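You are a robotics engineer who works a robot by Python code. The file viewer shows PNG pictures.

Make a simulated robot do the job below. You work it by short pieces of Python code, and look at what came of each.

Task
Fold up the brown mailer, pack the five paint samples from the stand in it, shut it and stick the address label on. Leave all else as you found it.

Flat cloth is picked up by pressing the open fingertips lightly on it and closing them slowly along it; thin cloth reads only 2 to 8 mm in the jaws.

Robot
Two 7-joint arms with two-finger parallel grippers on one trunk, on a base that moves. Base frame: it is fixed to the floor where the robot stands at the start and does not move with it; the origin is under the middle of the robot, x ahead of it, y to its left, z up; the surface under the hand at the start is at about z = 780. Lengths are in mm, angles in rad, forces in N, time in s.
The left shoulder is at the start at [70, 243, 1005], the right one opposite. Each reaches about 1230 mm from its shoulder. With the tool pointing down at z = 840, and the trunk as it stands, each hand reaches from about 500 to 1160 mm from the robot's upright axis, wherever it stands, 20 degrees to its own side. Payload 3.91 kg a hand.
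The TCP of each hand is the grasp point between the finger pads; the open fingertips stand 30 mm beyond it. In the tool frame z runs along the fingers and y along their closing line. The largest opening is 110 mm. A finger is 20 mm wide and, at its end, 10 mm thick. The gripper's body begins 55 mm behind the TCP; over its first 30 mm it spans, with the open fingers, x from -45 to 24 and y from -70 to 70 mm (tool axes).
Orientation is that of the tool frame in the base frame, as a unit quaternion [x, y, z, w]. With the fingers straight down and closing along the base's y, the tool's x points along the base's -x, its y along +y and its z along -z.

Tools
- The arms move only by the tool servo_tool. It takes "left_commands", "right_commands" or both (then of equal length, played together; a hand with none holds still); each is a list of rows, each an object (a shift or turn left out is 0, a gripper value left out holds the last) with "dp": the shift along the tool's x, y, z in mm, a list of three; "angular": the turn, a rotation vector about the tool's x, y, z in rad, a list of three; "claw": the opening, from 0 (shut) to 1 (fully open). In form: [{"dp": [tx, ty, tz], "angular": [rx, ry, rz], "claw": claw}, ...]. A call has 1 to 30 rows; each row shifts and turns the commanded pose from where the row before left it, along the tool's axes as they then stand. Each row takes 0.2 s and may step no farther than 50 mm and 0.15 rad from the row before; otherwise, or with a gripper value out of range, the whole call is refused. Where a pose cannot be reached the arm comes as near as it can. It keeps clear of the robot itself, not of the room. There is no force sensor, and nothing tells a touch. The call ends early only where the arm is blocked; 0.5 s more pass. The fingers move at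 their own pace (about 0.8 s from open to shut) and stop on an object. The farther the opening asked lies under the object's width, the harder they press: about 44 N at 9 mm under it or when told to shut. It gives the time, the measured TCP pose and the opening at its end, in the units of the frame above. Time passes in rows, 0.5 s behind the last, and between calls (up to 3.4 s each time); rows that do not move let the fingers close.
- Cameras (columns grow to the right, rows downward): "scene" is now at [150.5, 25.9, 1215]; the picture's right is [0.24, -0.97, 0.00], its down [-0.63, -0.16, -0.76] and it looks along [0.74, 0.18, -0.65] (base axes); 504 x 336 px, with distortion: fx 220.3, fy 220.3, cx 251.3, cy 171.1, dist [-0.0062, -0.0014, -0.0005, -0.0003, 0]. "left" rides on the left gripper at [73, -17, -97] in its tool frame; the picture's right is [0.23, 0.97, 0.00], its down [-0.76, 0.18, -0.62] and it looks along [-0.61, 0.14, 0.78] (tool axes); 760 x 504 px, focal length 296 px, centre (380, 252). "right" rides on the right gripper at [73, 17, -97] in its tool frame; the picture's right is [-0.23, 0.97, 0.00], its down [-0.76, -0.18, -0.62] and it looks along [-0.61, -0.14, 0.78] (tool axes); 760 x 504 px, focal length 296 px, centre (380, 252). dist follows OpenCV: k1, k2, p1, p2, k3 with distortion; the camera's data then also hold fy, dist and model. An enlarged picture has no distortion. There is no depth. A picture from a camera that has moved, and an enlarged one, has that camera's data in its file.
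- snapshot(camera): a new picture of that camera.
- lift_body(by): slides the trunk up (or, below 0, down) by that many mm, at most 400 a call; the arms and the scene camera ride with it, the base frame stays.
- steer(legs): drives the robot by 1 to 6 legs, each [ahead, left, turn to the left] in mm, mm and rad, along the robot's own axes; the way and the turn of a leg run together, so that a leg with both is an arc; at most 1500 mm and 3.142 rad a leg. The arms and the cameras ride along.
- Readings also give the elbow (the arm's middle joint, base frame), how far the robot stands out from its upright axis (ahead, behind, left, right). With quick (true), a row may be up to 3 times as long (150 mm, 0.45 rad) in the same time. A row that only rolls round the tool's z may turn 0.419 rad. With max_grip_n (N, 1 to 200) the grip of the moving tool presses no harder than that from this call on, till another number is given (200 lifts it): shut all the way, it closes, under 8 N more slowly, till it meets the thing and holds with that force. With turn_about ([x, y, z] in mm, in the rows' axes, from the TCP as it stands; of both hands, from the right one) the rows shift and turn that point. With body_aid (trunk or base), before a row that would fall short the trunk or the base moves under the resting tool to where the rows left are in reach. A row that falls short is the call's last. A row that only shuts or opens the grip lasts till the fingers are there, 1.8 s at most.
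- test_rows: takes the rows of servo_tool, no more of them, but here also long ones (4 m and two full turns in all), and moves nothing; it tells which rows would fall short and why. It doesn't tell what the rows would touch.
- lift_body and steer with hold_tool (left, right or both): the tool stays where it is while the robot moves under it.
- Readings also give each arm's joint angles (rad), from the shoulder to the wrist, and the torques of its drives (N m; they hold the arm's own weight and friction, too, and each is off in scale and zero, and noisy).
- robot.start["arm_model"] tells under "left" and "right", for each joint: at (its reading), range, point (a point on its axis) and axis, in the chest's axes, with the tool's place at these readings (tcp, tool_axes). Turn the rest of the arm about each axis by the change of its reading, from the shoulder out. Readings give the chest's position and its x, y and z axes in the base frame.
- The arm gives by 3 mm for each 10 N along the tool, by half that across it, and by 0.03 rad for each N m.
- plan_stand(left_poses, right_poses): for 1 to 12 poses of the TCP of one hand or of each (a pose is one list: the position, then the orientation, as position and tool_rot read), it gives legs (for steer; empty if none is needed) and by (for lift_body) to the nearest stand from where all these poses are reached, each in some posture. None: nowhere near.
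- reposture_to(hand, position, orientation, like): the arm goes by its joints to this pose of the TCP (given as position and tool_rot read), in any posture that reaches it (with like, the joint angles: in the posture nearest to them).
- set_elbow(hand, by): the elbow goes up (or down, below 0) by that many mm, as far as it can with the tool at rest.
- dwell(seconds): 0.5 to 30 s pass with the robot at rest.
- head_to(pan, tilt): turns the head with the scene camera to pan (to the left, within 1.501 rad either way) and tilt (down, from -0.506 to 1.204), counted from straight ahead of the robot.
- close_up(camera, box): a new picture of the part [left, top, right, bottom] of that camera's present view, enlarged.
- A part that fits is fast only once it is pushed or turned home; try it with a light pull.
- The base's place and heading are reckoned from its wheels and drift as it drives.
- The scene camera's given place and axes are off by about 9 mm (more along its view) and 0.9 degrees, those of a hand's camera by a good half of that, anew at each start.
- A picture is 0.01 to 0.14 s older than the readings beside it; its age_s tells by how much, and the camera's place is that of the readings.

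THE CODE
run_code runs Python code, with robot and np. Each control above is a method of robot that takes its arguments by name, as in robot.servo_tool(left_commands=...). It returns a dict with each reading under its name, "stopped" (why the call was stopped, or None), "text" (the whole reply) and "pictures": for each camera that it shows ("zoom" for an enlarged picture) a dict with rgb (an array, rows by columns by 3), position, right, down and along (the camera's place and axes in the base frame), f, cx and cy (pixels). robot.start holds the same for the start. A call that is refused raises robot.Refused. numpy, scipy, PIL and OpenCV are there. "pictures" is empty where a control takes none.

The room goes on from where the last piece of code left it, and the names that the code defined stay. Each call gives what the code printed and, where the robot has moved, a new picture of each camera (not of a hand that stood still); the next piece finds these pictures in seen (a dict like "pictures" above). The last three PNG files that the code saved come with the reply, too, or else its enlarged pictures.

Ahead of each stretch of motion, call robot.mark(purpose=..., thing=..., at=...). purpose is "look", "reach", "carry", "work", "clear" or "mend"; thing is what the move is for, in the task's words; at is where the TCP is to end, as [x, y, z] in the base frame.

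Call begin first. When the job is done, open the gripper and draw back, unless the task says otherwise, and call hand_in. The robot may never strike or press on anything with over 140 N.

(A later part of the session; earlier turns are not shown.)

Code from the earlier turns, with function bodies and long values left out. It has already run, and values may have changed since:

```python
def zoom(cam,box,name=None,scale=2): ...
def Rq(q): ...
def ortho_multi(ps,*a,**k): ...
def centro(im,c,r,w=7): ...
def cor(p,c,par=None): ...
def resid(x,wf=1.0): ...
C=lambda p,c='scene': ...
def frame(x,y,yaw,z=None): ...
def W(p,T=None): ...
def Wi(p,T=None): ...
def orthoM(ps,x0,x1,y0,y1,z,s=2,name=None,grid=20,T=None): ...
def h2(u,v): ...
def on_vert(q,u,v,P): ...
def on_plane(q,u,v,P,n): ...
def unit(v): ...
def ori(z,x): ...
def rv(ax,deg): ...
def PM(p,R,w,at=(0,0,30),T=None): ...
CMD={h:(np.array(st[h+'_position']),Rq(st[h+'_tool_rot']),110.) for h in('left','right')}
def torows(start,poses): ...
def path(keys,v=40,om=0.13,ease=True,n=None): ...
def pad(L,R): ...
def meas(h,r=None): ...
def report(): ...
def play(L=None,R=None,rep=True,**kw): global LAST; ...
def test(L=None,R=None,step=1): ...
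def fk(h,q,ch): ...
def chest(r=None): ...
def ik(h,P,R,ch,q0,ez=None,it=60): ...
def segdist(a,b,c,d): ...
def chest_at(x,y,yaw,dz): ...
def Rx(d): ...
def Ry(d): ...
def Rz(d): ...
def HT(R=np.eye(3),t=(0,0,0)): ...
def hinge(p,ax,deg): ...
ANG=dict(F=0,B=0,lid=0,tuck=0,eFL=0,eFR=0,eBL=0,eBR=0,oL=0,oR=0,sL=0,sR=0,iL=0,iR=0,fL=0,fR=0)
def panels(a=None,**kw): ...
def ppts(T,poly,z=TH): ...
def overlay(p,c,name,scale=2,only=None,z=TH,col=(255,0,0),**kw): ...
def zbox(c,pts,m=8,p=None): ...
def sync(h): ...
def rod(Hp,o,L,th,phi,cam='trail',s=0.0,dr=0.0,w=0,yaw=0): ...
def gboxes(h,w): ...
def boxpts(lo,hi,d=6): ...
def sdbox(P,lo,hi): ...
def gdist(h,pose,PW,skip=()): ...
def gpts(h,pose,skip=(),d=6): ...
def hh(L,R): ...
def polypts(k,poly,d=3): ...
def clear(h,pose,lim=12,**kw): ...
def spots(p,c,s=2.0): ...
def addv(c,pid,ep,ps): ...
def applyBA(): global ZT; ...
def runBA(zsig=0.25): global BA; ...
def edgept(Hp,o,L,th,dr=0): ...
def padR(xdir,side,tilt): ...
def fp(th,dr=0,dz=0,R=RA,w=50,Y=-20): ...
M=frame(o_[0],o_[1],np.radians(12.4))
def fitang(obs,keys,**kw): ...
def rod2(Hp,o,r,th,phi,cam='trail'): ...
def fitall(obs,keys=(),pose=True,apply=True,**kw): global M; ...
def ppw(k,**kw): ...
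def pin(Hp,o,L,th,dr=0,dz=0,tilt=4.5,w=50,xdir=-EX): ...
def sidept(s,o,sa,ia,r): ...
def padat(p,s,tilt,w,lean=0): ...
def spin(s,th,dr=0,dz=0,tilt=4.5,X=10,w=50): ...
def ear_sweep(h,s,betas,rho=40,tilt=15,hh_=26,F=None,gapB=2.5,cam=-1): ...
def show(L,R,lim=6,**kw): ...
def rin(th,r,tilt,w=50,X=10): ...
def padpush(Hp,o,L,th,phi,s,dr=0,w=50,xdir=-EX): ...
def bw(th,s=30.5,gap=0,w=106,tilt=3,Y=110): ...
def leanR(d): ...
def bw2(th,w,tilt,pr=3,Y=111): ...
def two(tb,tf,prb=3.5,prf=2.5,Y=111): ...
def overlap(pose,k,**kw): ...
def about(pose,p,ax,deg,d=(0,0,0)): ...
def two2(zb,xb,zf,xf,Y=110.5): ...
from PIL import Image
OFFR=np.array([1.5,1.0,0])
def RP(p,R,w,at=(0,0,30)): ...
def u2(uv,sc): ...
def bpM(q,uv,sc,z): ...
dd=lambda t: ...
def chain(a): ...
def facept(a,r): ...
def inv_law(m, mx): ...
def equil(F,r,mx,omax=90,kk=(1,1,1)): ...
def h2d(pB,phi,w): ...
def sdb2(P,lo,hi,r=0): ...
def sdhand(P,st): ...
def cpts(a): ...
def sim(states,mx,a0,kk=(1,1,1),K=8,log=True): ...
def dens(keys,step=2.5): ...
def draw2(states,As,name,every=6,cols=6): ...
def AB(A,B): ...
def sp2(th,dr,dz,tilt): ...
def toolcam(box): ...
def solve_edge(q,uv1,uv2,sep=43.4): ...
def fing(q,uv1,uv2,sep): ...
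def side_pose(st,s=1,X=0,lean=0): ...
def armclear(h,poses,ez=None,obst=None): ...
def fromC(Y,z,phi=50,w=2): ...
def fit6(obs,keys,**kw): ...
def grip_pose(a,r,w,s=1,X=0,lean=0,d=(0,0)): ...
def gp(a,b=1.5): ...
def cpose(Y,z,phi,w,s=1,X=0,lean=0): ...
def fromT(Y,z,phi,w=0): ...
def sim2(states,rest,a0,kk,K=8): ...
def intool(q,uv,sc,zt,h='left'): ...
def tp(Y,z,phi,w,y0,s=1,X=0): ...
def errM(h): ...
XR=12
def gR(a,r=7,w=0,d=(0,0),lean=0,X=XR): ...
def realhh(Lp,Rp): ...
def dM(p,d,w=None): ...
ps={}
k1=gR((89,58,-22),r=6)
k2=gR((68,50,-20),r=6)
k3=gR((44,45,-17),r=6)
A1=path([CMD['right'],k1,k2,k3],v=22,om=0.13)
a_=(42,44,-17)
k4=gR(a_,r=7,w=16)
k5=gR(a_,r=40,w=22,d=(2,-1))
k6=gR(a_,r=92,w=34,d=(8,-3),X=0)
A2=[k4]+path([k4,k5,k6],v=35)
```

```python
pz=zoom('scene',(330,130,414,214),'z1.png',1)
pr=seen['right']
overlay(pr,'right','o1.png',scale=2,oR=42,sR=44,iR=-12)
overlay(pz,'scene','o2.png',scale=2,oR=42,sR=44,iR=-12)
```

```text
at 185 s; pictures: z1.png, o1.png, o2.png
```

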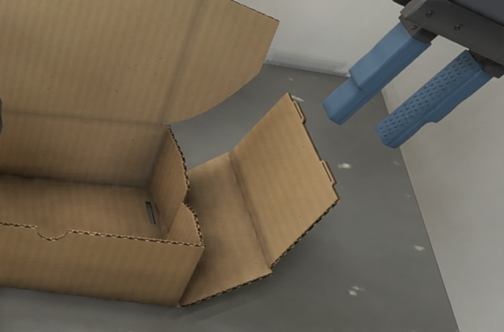

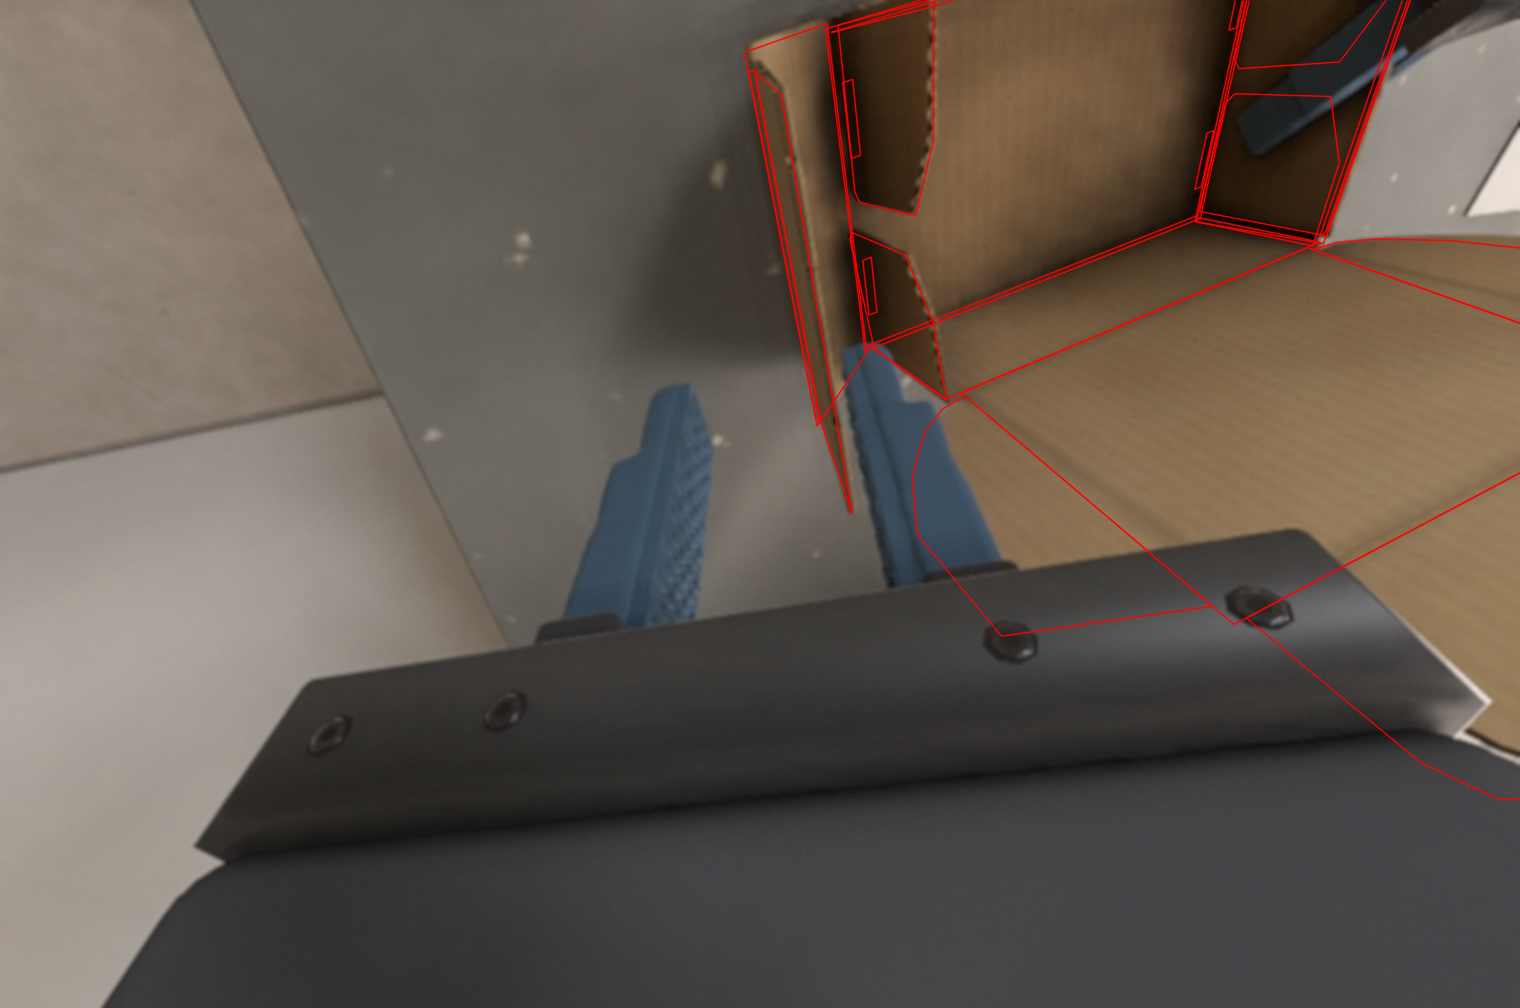

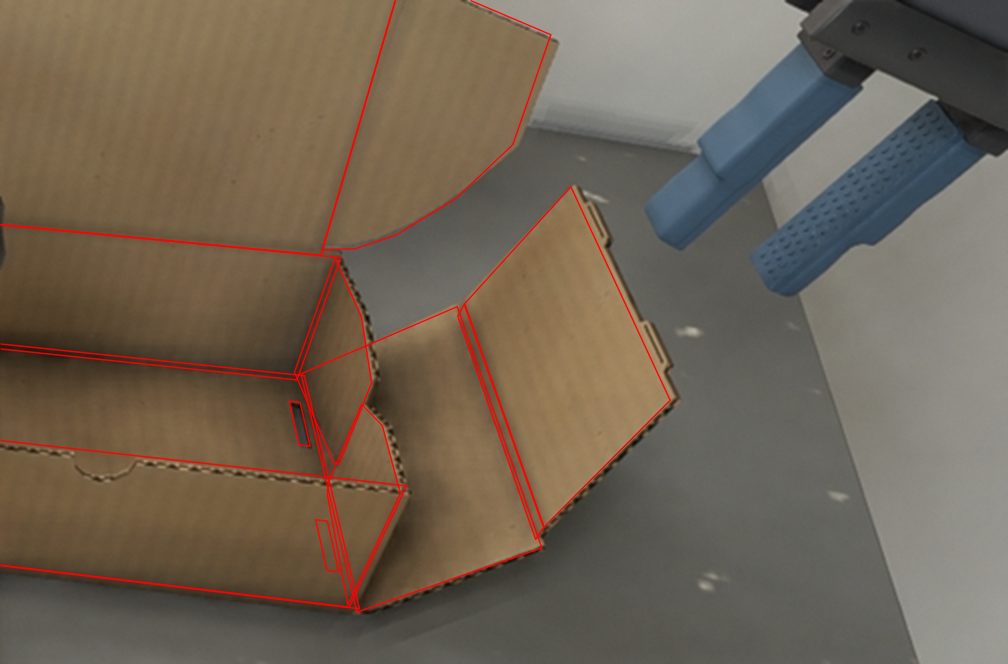

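```python
ANG.update(oR=42,sR=44,iR=-12)
keys=[(186,143.7,21,34),(204,122,33,46),(189,92,44,54),(160,102,42,56),(122,110,37,58),(92,103,30,58),AB((127,63),(75,87)),AB((121,55),(69,72.5))]
S=dens(keys)
As=sim2(S,(42,44,-12),(42,44,-12),(1,1,1))
draw2(S,As,'s.png',every=6)
for st,a in list(zip(S,As))[::5]:
    p1,p2,T=chain(a); c=np.array(st[:2])+8*np.array([-np.cos(np.radians(st[2])),np.sin(np.radians(st[2]))])
    print(np.round(st),a.round(0),round(T),'r',round((c-p2)@dd(T)))
```

```text
[186. 144.  21.  34.] [ 42.  44. -12.] 74 r 95
[198. 134.  27.  40.] [ 42.  44. -12.] 74 r 90
[204. 125.  32.  45.] [ 42.  44. -12.] 74 r 83
[202. 112.  37.  49.] [ 42.  44. -12.] 74 r 71
[196.  98.  42.  52.] [ 42.  44. -12.] 74 r 57
[188.  92.  44.  54.] [ 42.  44. -12.] 74 r 49
[178.  95.  43.  55.] [ 43.  45. -12.] 76 r 49
[164. 101.  42.  56.] [48. 47. -9.] 85 r 48
[152. 104.  41.  57.] [52. 49. -7.] 94 r 48
[140. 108.  40.  57.] [57. 51. -5.] 103 r 49
[127. 110.  38.  58.] [60. 54. -3.] 112 r 52
[115. 110.  36.  58.] [64. 57. -0.] 121 r 53
[102. 107.  33.  58.] [67. 61.  3.] 131 r 55
[ 91. 102.  30.  58.] [69. 65.  7.] 141 r 57
[81. 95. 27. 58.] [73. 68. 10.] 152 r 56
[74. 84. 24. 57.] [76. 74. 14.] 164 r 55
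[69. 72. 19. 55.] [78. 80. 20.] 179 r 55
at 185 s; pictures: s.png
```

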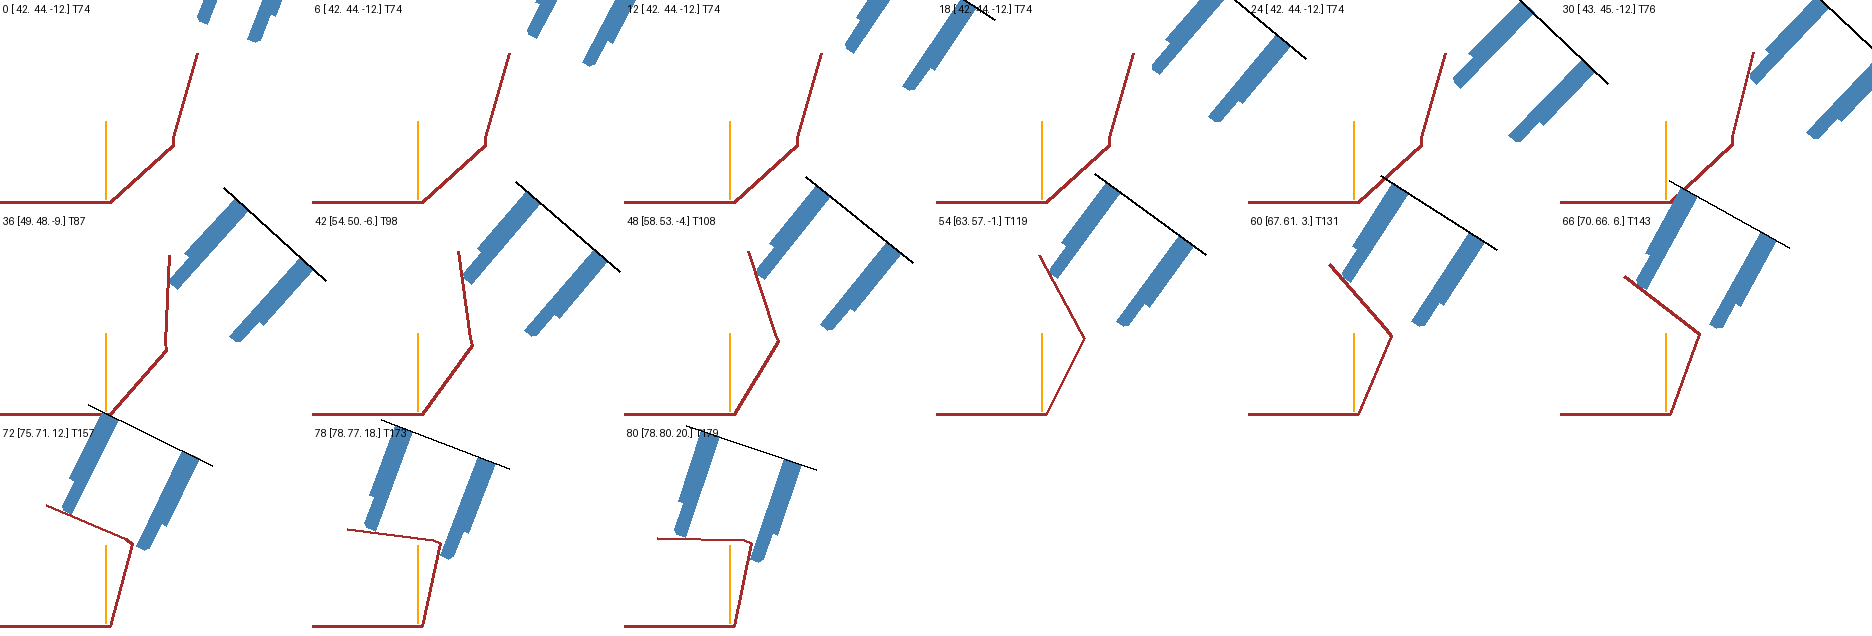

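```python
keys=[(186,143.7,21,34),(205,121,35,48),(188,90,47,56),AB((194,52),(156,95)),AB((160,52),(121,99)),AB((135,52),(94,97)),AB((120,52),(75,88)),AB((113,53),(66,77)),AB((110.5,53),(63,70))]
S=dens(keys)
As=sim2(S,(42,44,-12),(42,44,-12),(1,1,1))
draw2(S,As,'s.png',every=6)
for st,a in list(zip(S,As))[::5]+[(S[-1],As[-1])]:
    p1,p2,T=chain(a); c=np.array(st[:2])+8*np.array([-np.cos(np.radians(st[2])),np.sin(np.radians(st[2]))])
    print(np.round(st),a.round(0),round(T),'r',round((c-p2)@dd(T)))
def sR(st,X=0,lean=0):
    p=side_pose(st,s=-1,X=X,lean=lean); return (p[0]-M[:3,:3]@OFFR,p[1],p[2])
B1=path([CMD['right']]+[sR(k) for k in keys[1:]],v=26,om=0.13)
show(None,B1,lim=8,oR=90,sR=80,iR=20)
test(None,B1)
```

```text
[186. 144.  21.  34.] [ 42.  44. -12.] 74 r 95
[198. 134.  27.  41.] [ 42.  44. -12.] 74 r 90
[205. 125.  33.  47.] [ 42.  44. -12.] 74 r 83
[204. 113.  38.  50.] [ 42.  44. -12.] 74 r 73
[198.  99.  44.  54.] [ 42.  44. -12.] 74 r 58
[189.  90.  47.  56.] [ 42.  44. -12.] 74 r 48
[179.  91.  48.  57.] [ 42.  44. -12.] 74 r 46
[166.  93.  48.  57.] [ 47.  46. -10.] 83 r 42
[153.  95.  49.  58.] [52. 49. -8.] 93 r 40
[140.  97.  50.  59.] [57. 52. -5.] 103 r 40
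[128.  99.  50.  61.] [62. 55. -3.] 113 r 41
[115.  99.  50.  61.] [66. 58. -0.] 123 r 43
[102.  98.  49.  61.] [70. 61.  2.] 133 r 45
[90. 96. 47. 61.] [75. 64.  5.] 143 r 48
[78. 90. 41. 59.] [76. 69. 10.] 156 r 53
[70. 83. 33. 55.] [83. 71. 12.] 166 r 50
[65. 75. 25. 52.] [87. 75. 15.] 177 r 48
[63. 70. 20. 50.] [89. 77. 17.] 183 r 48
r [  -2. -214.  128.] w38 {}   hh (234.2, 'body')
r [  -1. -226.  113.] w46 {}   hh (244.0, 'body')
r [  -2. -221.   89.] w51 {}   hh (239.7, 'body')
r [  -2. -208.   69.] w56 {}   hh (229.0, 'rail')
r [  -1. -183.   73.] w57 {}   hh (204.1, 'rail')
r [  -2. -157.   75.] w59 {}   hh (177.3, 'rail')
r [  -2. -131.   75.] w61 {}   hh (150.7, 'rail')
r [  -1. -109.   73.] w60 {}   hh (127.6, 'rail')
r [ -2. -97.  70.] w57 {'eBR': (5.9, 'f-')}   hh (113.8, 'rail')
r [ -1. -92.  66.] w54 {'eFR': (7.1, 'f-'), 'eBR': (1.4, 'f-'), 'oR': (5.8, 'f-')}   hh (108.0, 'rail')
r [ -2. -89.  63.] w51 {'eFR': (4.0, 'f-'), 'eBR': (-1.3, 'f-'), 'oR': (2.9, 'f-'), 'iR': (7.6, 'f+')}   hh (105.0, 'rail')
r [ -1. -88.  61.] w50 {'eFR': (3.1, 'f-'), 'eBR': (-1.3, 'f-'), 'oR': (2.0, 'f-'), 'iR': (4.9, 'f+')}   hh (104.5, 'rail')
n 12 step 1 every row is in reach
at 185 s; pictures: scene, s.png
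```

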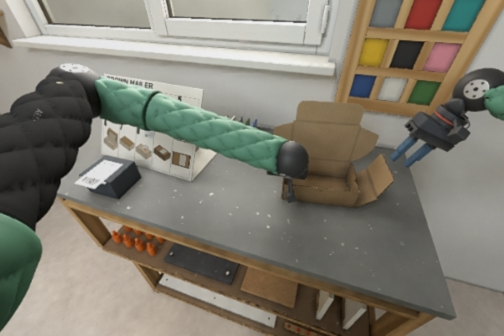

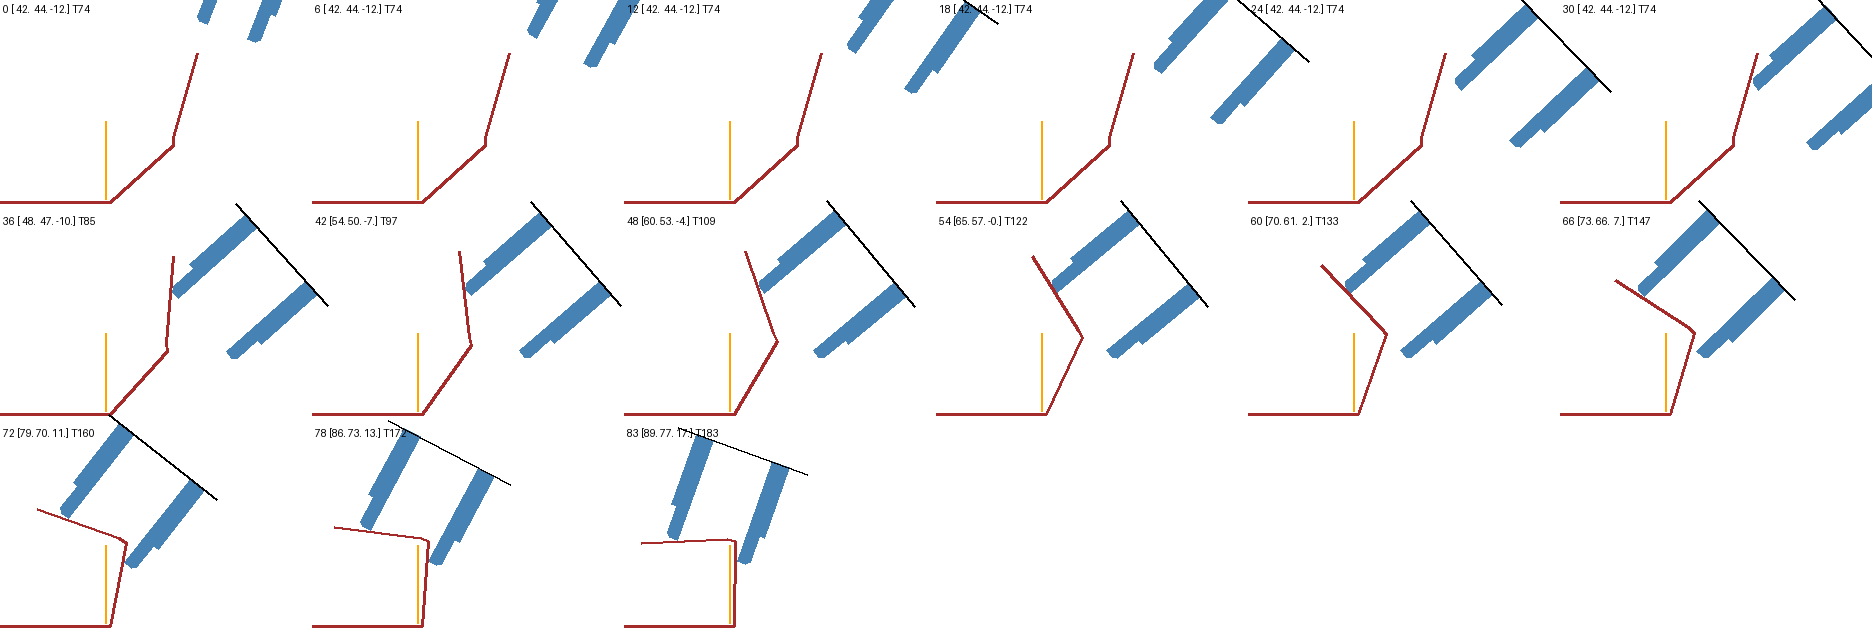

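```python
robot.mark(purpose='work',thing='right side flap of the mailer',at=[float(x) for x in B1[-1][0]])
B1=path([CMD['right']]+[sR(k) for k in keys[1:]],v=22,om=0.12)
r=play(R=B1)
pz=zoom('scene',(296,130,380,214),'z1.png',2)
```

```text
left tipM [ 23.3 105.2  29.7] err(M) [0.6 0.1 4.7] rot [-1.8 -0.5  0.1] w 9.0 elbow [ 581.  441. 1116.] q [ 1.62  0.6  -1.88  2.14  0.73 -1.43  1.77]
right tipM [  0.2 -89.3  62.4] err(M) [ 1.6 -1.4  1. ] rot [-0.3 -0.1  0. ] w 50.4 elbow [ 729. -694. 1142.] q [ 1.7   0.84 -1.82  1.92 -1.35  1.12 -2.23]
at 188 s; pictures: scene, right, z1.png
```

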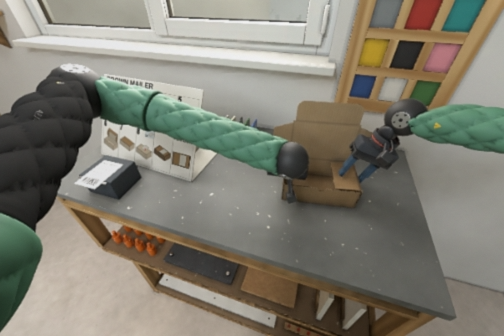

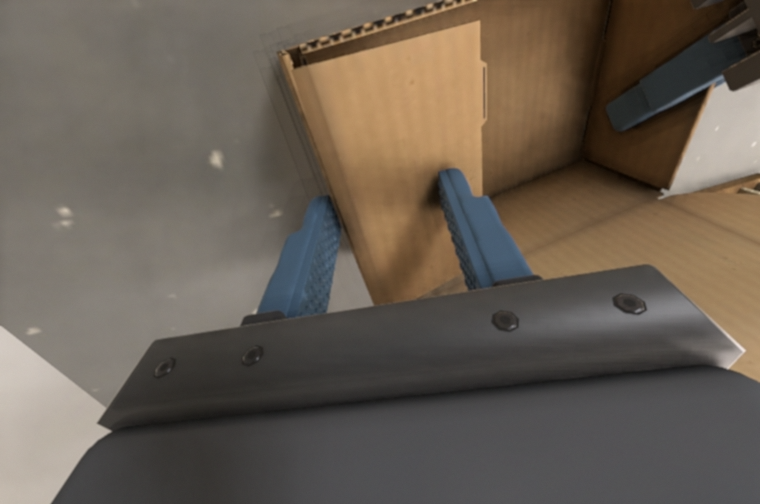

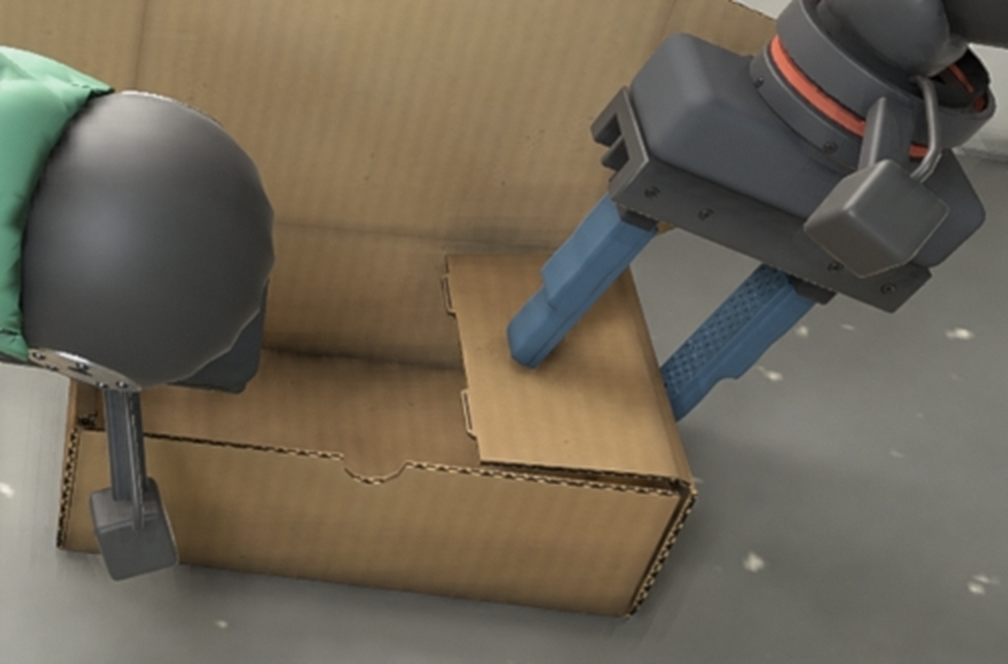

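```python
B2=path([CMD['right'],sR(AB((110.5,48),(66,56))),sR(AB((110.5,43),(70,46)))],v=8,om=0.1)
robot.mark(purpose='work',thing='right side flap of the mailer',at=[float(x) for x in B2[-1][0]])
r=play(R=B2)
pz=zoom('scene',(296,130,380,214),'z1.png',2)
```

```text
left tipM [ 23.4 105.3  29.7] err(M) [0.7 0.3 4.7] rot [-1.8 -0.5 -0.1] w 9.0 elbow [ 581.  441. 1116.] q [ 1.62  0.6  -1.88  2.14  0.73 -1.43  1.77]
right tipM [ -1.  -91.4  45.4] err(M) [0.4 0.  0.9] rot [-0.3 -0.2  0. ] w 38.4 elbow [ 754. -649. 1170.] q [ 1.75  0.75 -1.9   1.92 -1.49  1.26 -2.09]
at 190 s; pictures: scene, right, z1.png
```

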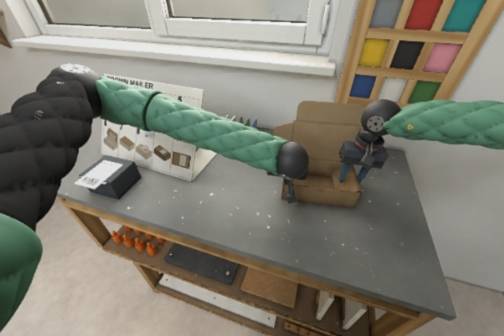

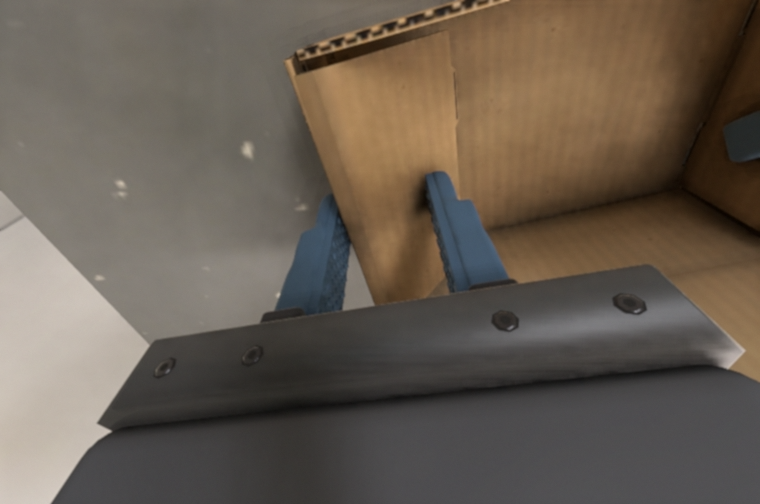

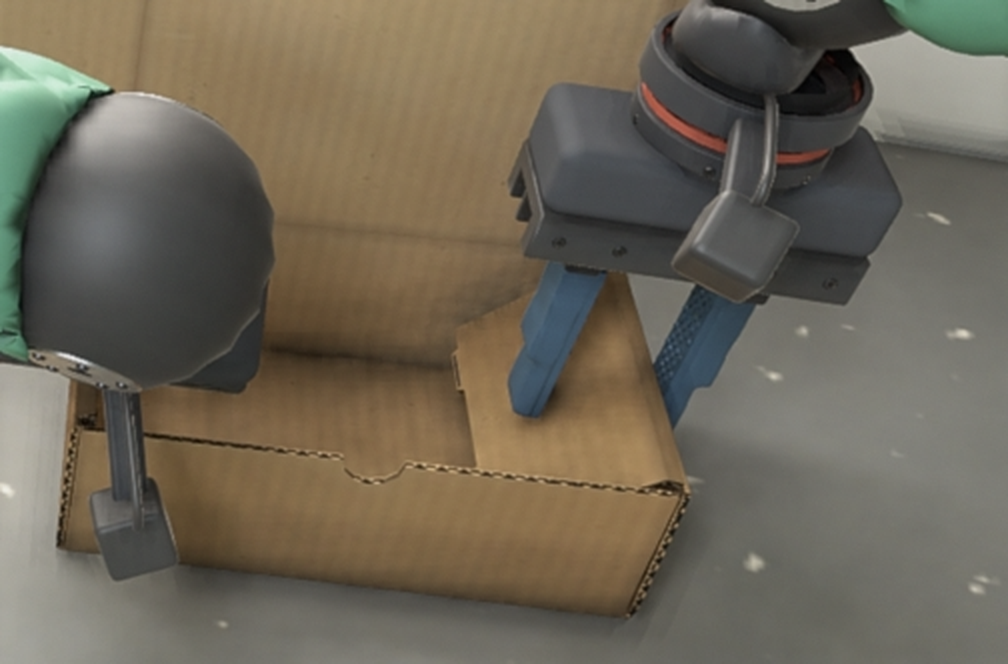

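```python
def cR(Y,z,phi,w,X=0):
    p=cpose(Y,z,phi,w,s=-1,X=X); return (p[0]-M[:3,:3]@np.array([0.5,0.3,0]),p[1],p[2])
B3=path([CMD['right'],sR(AB((110.3,35),(80,36))),cR(98.5,34,0,24),cR(101,34,0,18),cR(103.5,34,0,12)],v=4.5,om=0.1)
print(len(B3),[round(p[2],1) for p in B3])
robot.mark(purpose='work',thing='right side flap of the mailer',at=[float(x) for x in B3[-1][0]])
r=play(R=B3)
pz=zoom('scene',(296,130,380,214),'z1.png',2)
```

```text
5 [37.9, 33.4, 26.9, 16.6, 12.0]
left tipM [ 23.5 106.6  30.4] err(M) [0.8 1.4 5.4] rot [-1.7 -0.4  0.2] w 8.6 elbow [ 583.  442. 1116.] q [ 1.62  0.6  -1.88  2.14  0.73 -1.43  1.77]
right tipM [   0.1 -101.1   39.2] err(M) [0.4 2.4 5.2] rot [ 0.5 -0.3  0.3] w 15.9 elbow [ 757. -643. 1176.] q [ 1.77  0.73 -1.94  1.92 -1.51  1.29 -2.09]
at 191 s; pictures: scene, right, z1.png
```

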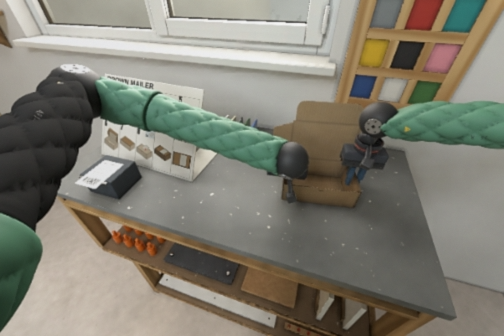

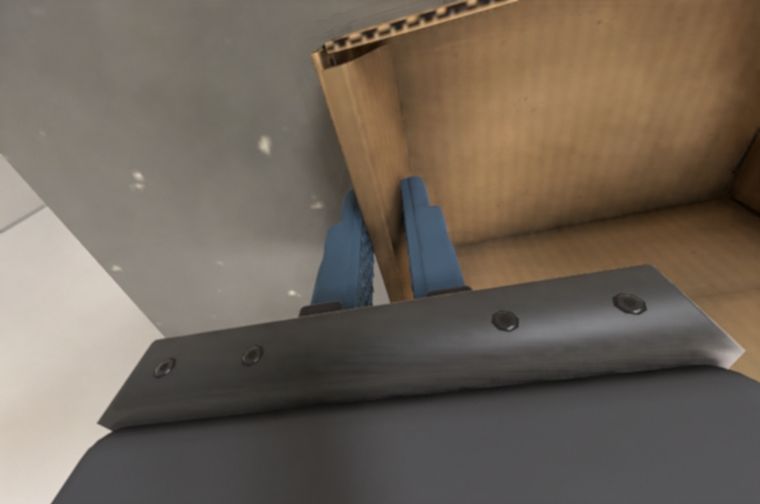

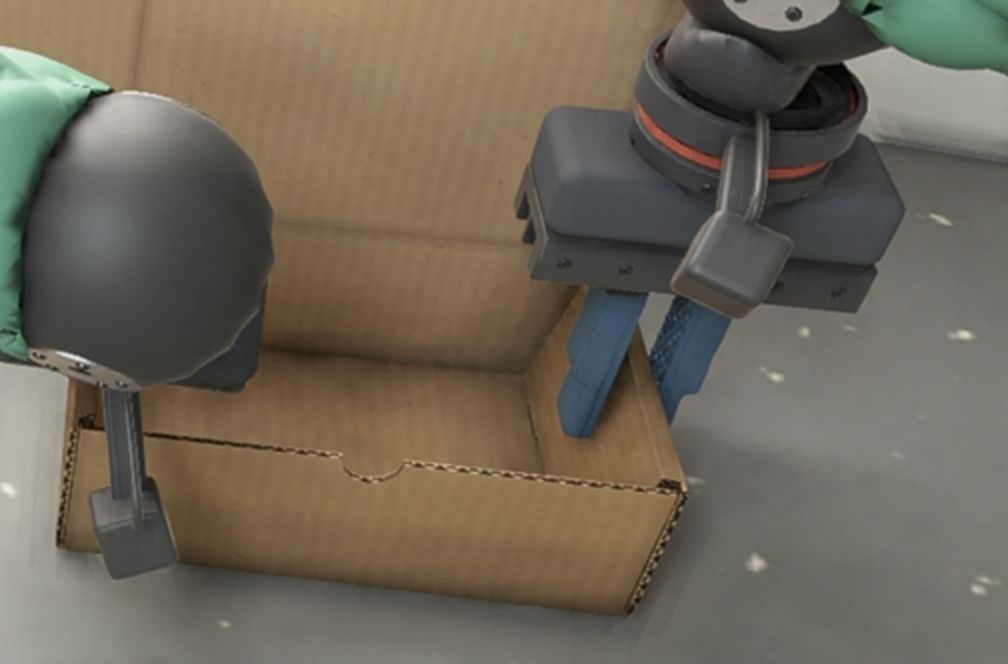

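```python
B4=[cR(104,35,0,7),cR(104.5,35,0,0),cR(105,34,0,0)]
r=play(R=B4)
pz=zoom('scene',(296,130,380,214),'z1.png',2)
```

```text
left tipM [ 23.4 106.4  30.3] err(M) [0.8 1.3 5.4] rot [-1.7 -0.3  0.1] w 8.6 elbow [ 582.  442. 1116.] q [ 1.62  0.6  -1.88  2.14  0.73 -1.43  1.77]
right tipM [   0.6 -104.4   38.6] err(M) [1.1 1.  4.6] rot [-0.2 -0.1  0.4] w 8.8 elbow [ 755. -644. 1176.] q [ 1.78  0.73 -1.94  1.92 -1.52  1.3  -2.09]
at 192 s; pictures: scene, right, z1.png
```

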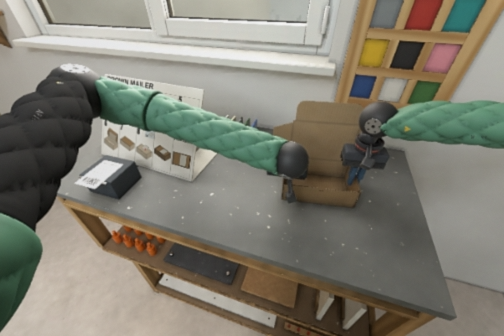

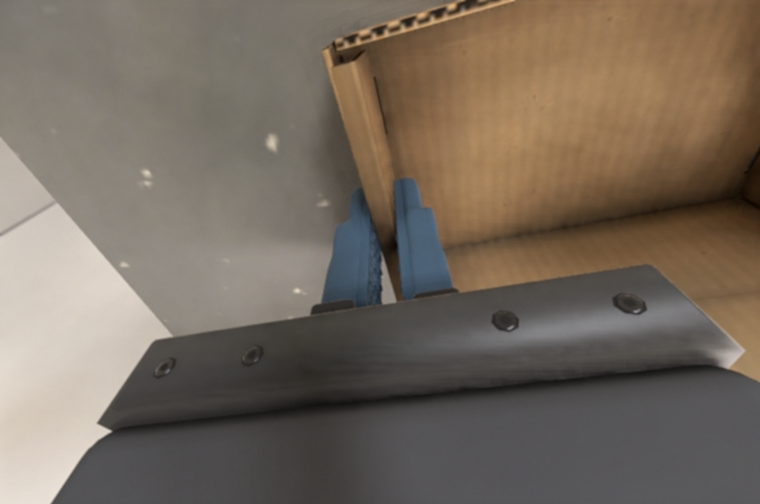

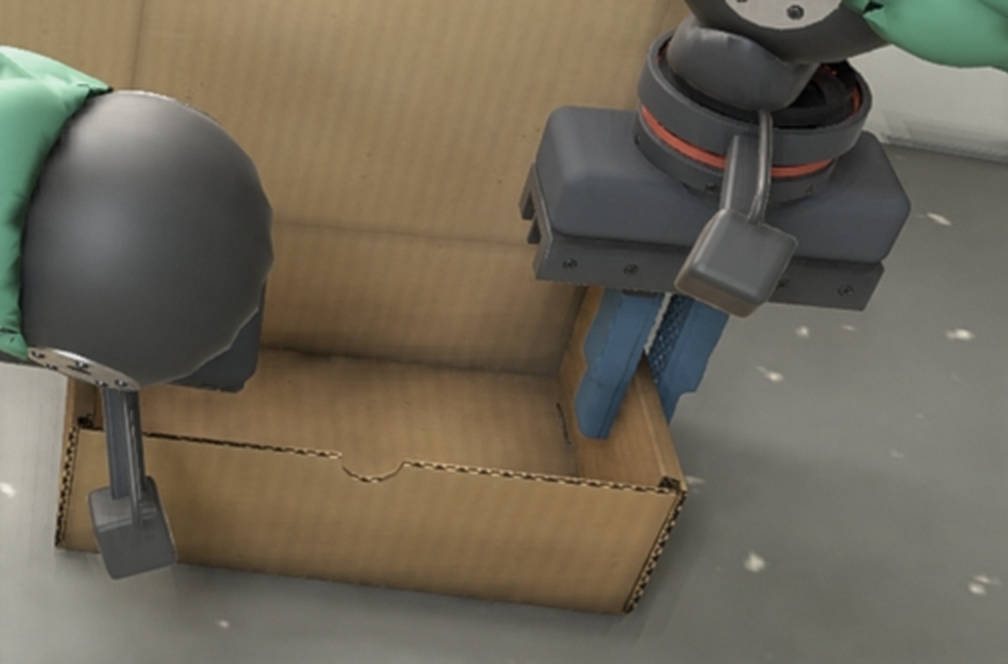

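```python
pz=zoom('right',(310,25,430,145),'z1.png',2)
pz=zoom('scene',(330,170,366,206),'z2.png',2)
```

```text
at 192 s; pictures: z1.png, z2.png
```

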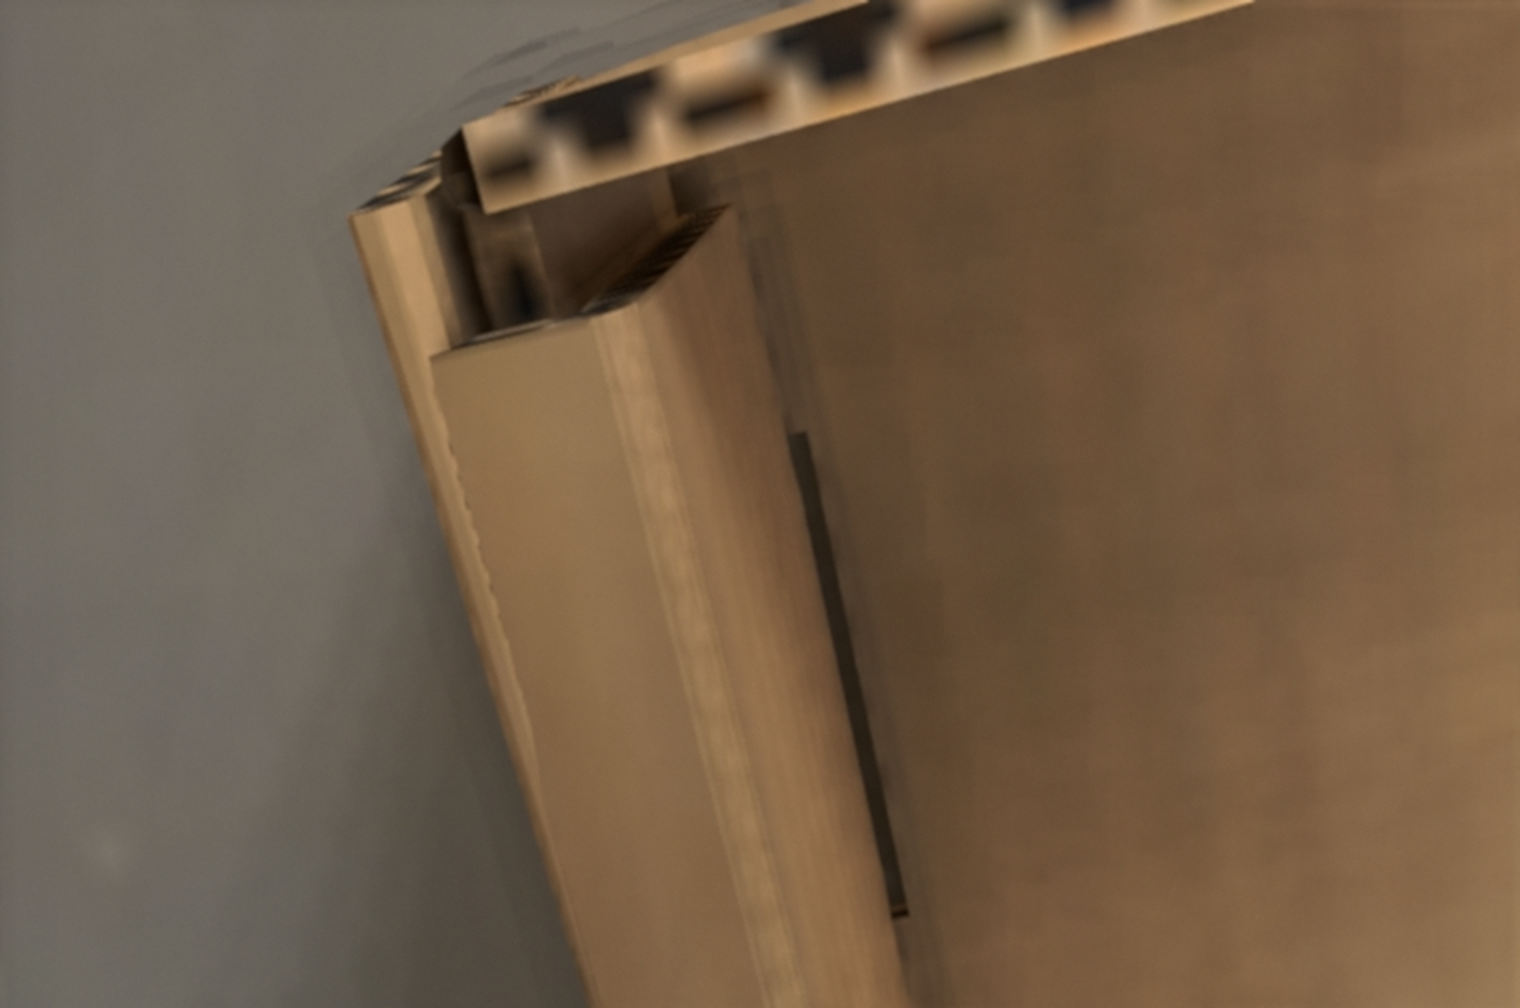

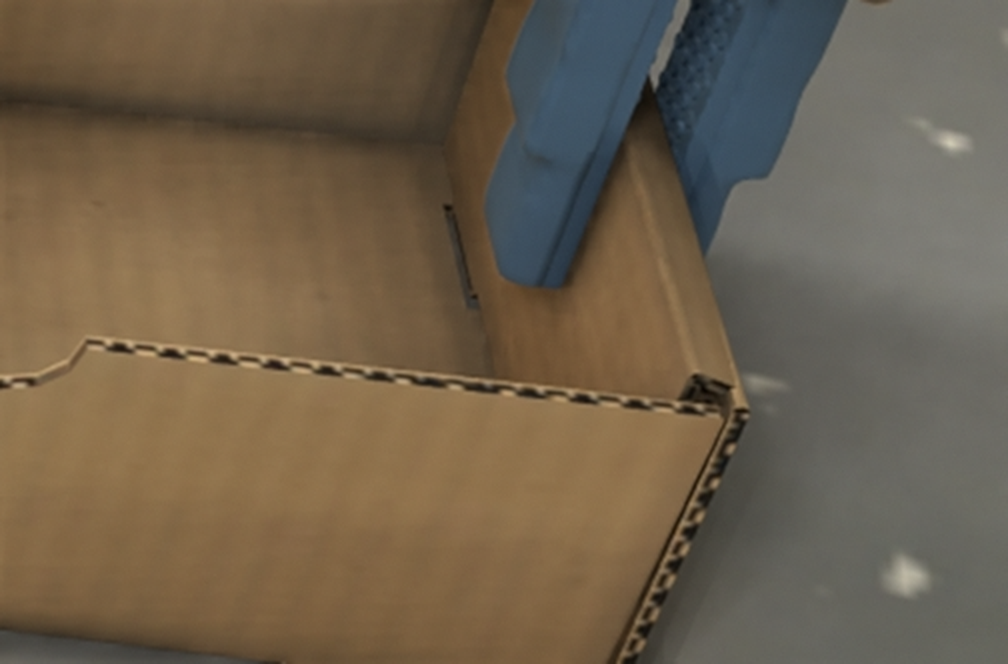

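```python
robot.mark(purpose='clear',thing='right side wall of the mailer',at=[float(x) for x in cR(104.5,38,0,18)[0]])
B5=[cR(104.8,35,0,9),cR(104.8,35,0,10.5),cR(104.8,35,0,10.5),cR(104.5,37,0,14),cR(104.5,40,0,20)]
r=play(R=B5)
pz=zoom('right',(300,25,440,165),'z1.png',2)
pz2=zoom('scene',(330,170,366,206),'z2.png',2)
```

```text
left tipM [ 24.3 104.8  29.1] err(M) [ 1.8 -0.3  4.2] rot [-1.7 -0.1  0.1] w 8.6 elbow [ 582.  442. 1116.] q [ 1.62  0.6  -1.88  2.14  0.73 -1.43  1.77]
right tipM [   0.8 -104.7   41.4] err(M) [1.3 0.1 1.4] rot [0.  0.  0.2] w 20.1 elbow [ 753. -646. 1178.] q [ 1.78  0.74 -1.94  1.92 -1.51  1.3  -2.09]
at 194 s; pictures: scene, right, z1.png, z2.png
```

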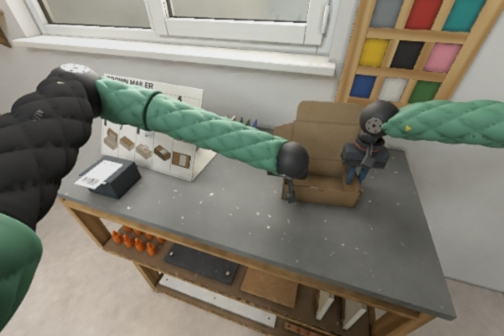

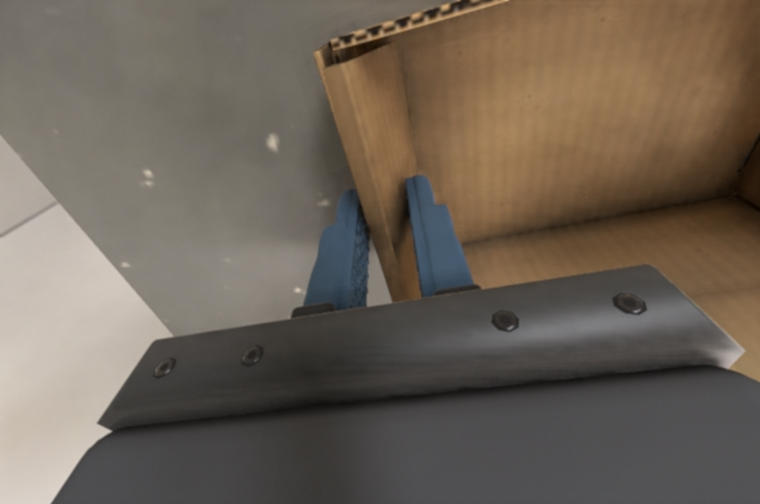

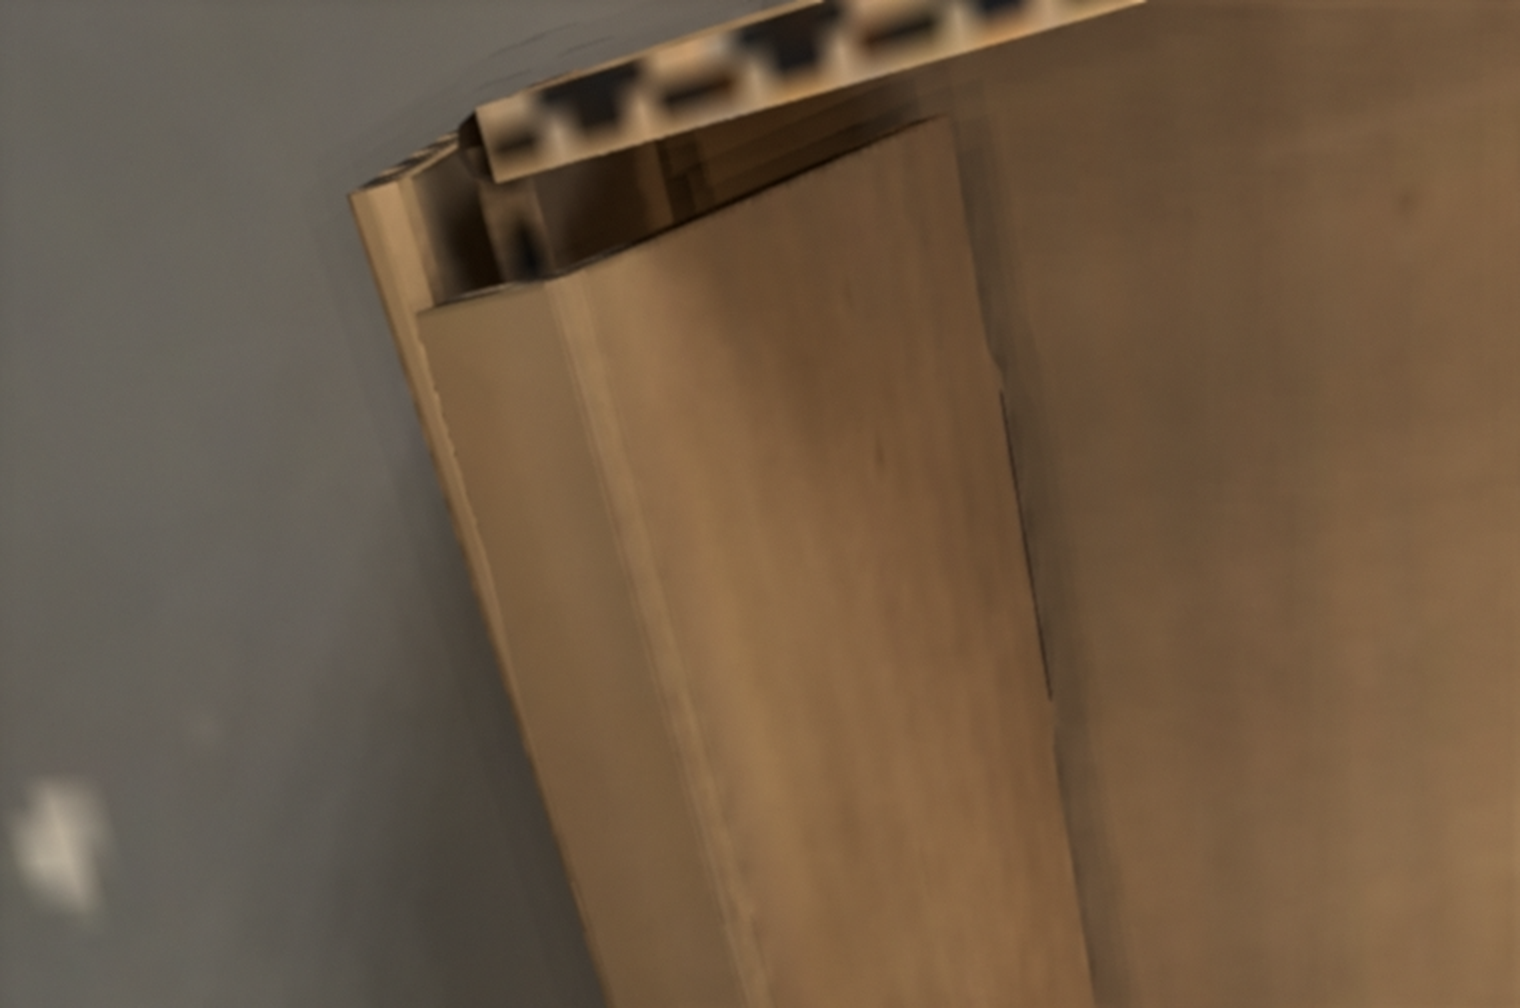

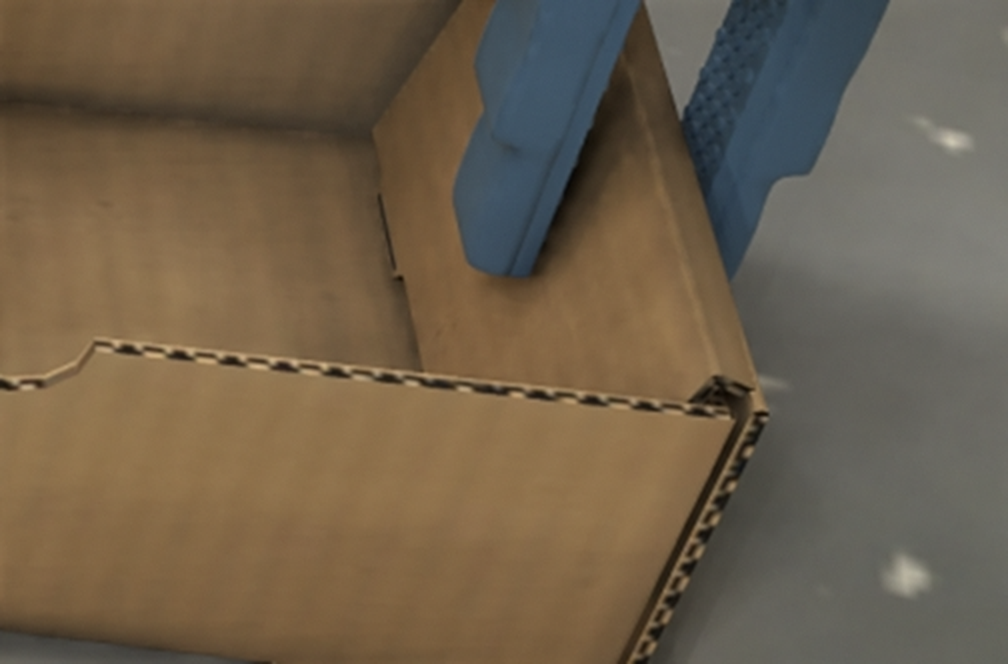

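```python
robot.mark(purpose='mend',thing='right side wall of the mailer',at=[float(x) for x in cR(104.8,20,0,0)[0]])
B6=[cR(104.5,41,0,0),cR(104.6,41,0,0),cR(104.8,41,0,0),cR(104.8,39,0,0),cR(104.8,35,0,0),cR(104.8,30,0,0),cR(104.8,25,0,0),cR(104.8,22,0,0)]
r=play(R=B6,max_grip_n=20)
pz=zoom('right',(300,15,440,155),'z1.png',2)
pz2=zoom('scene',(330,170,366,206),'z2.png',2)
```

```text
left tipM [ 24.2 104.9  29. ] err(M) [ 1.7 -0.2  4.1] rot [-1.7 -0.1  0.1] w 8.6 elbow [ 583.  441. 1114.] q [ 1.62  0.6  -1.88  2.13  0.73 -1.43  1.77]
right tipM [   1.8 -104.7   35.1] err(M) [ 2.1  0.5 13.1] rot [-0.3 -0.4  0.2] w 9.3 elbow [ 754. -644. 1174.] q [ 1.76  0.73 -1.94  1.91 -1.53  1.3  -2.09]
at 195 s; pictures: scene, right, z1.png, z2.png
```

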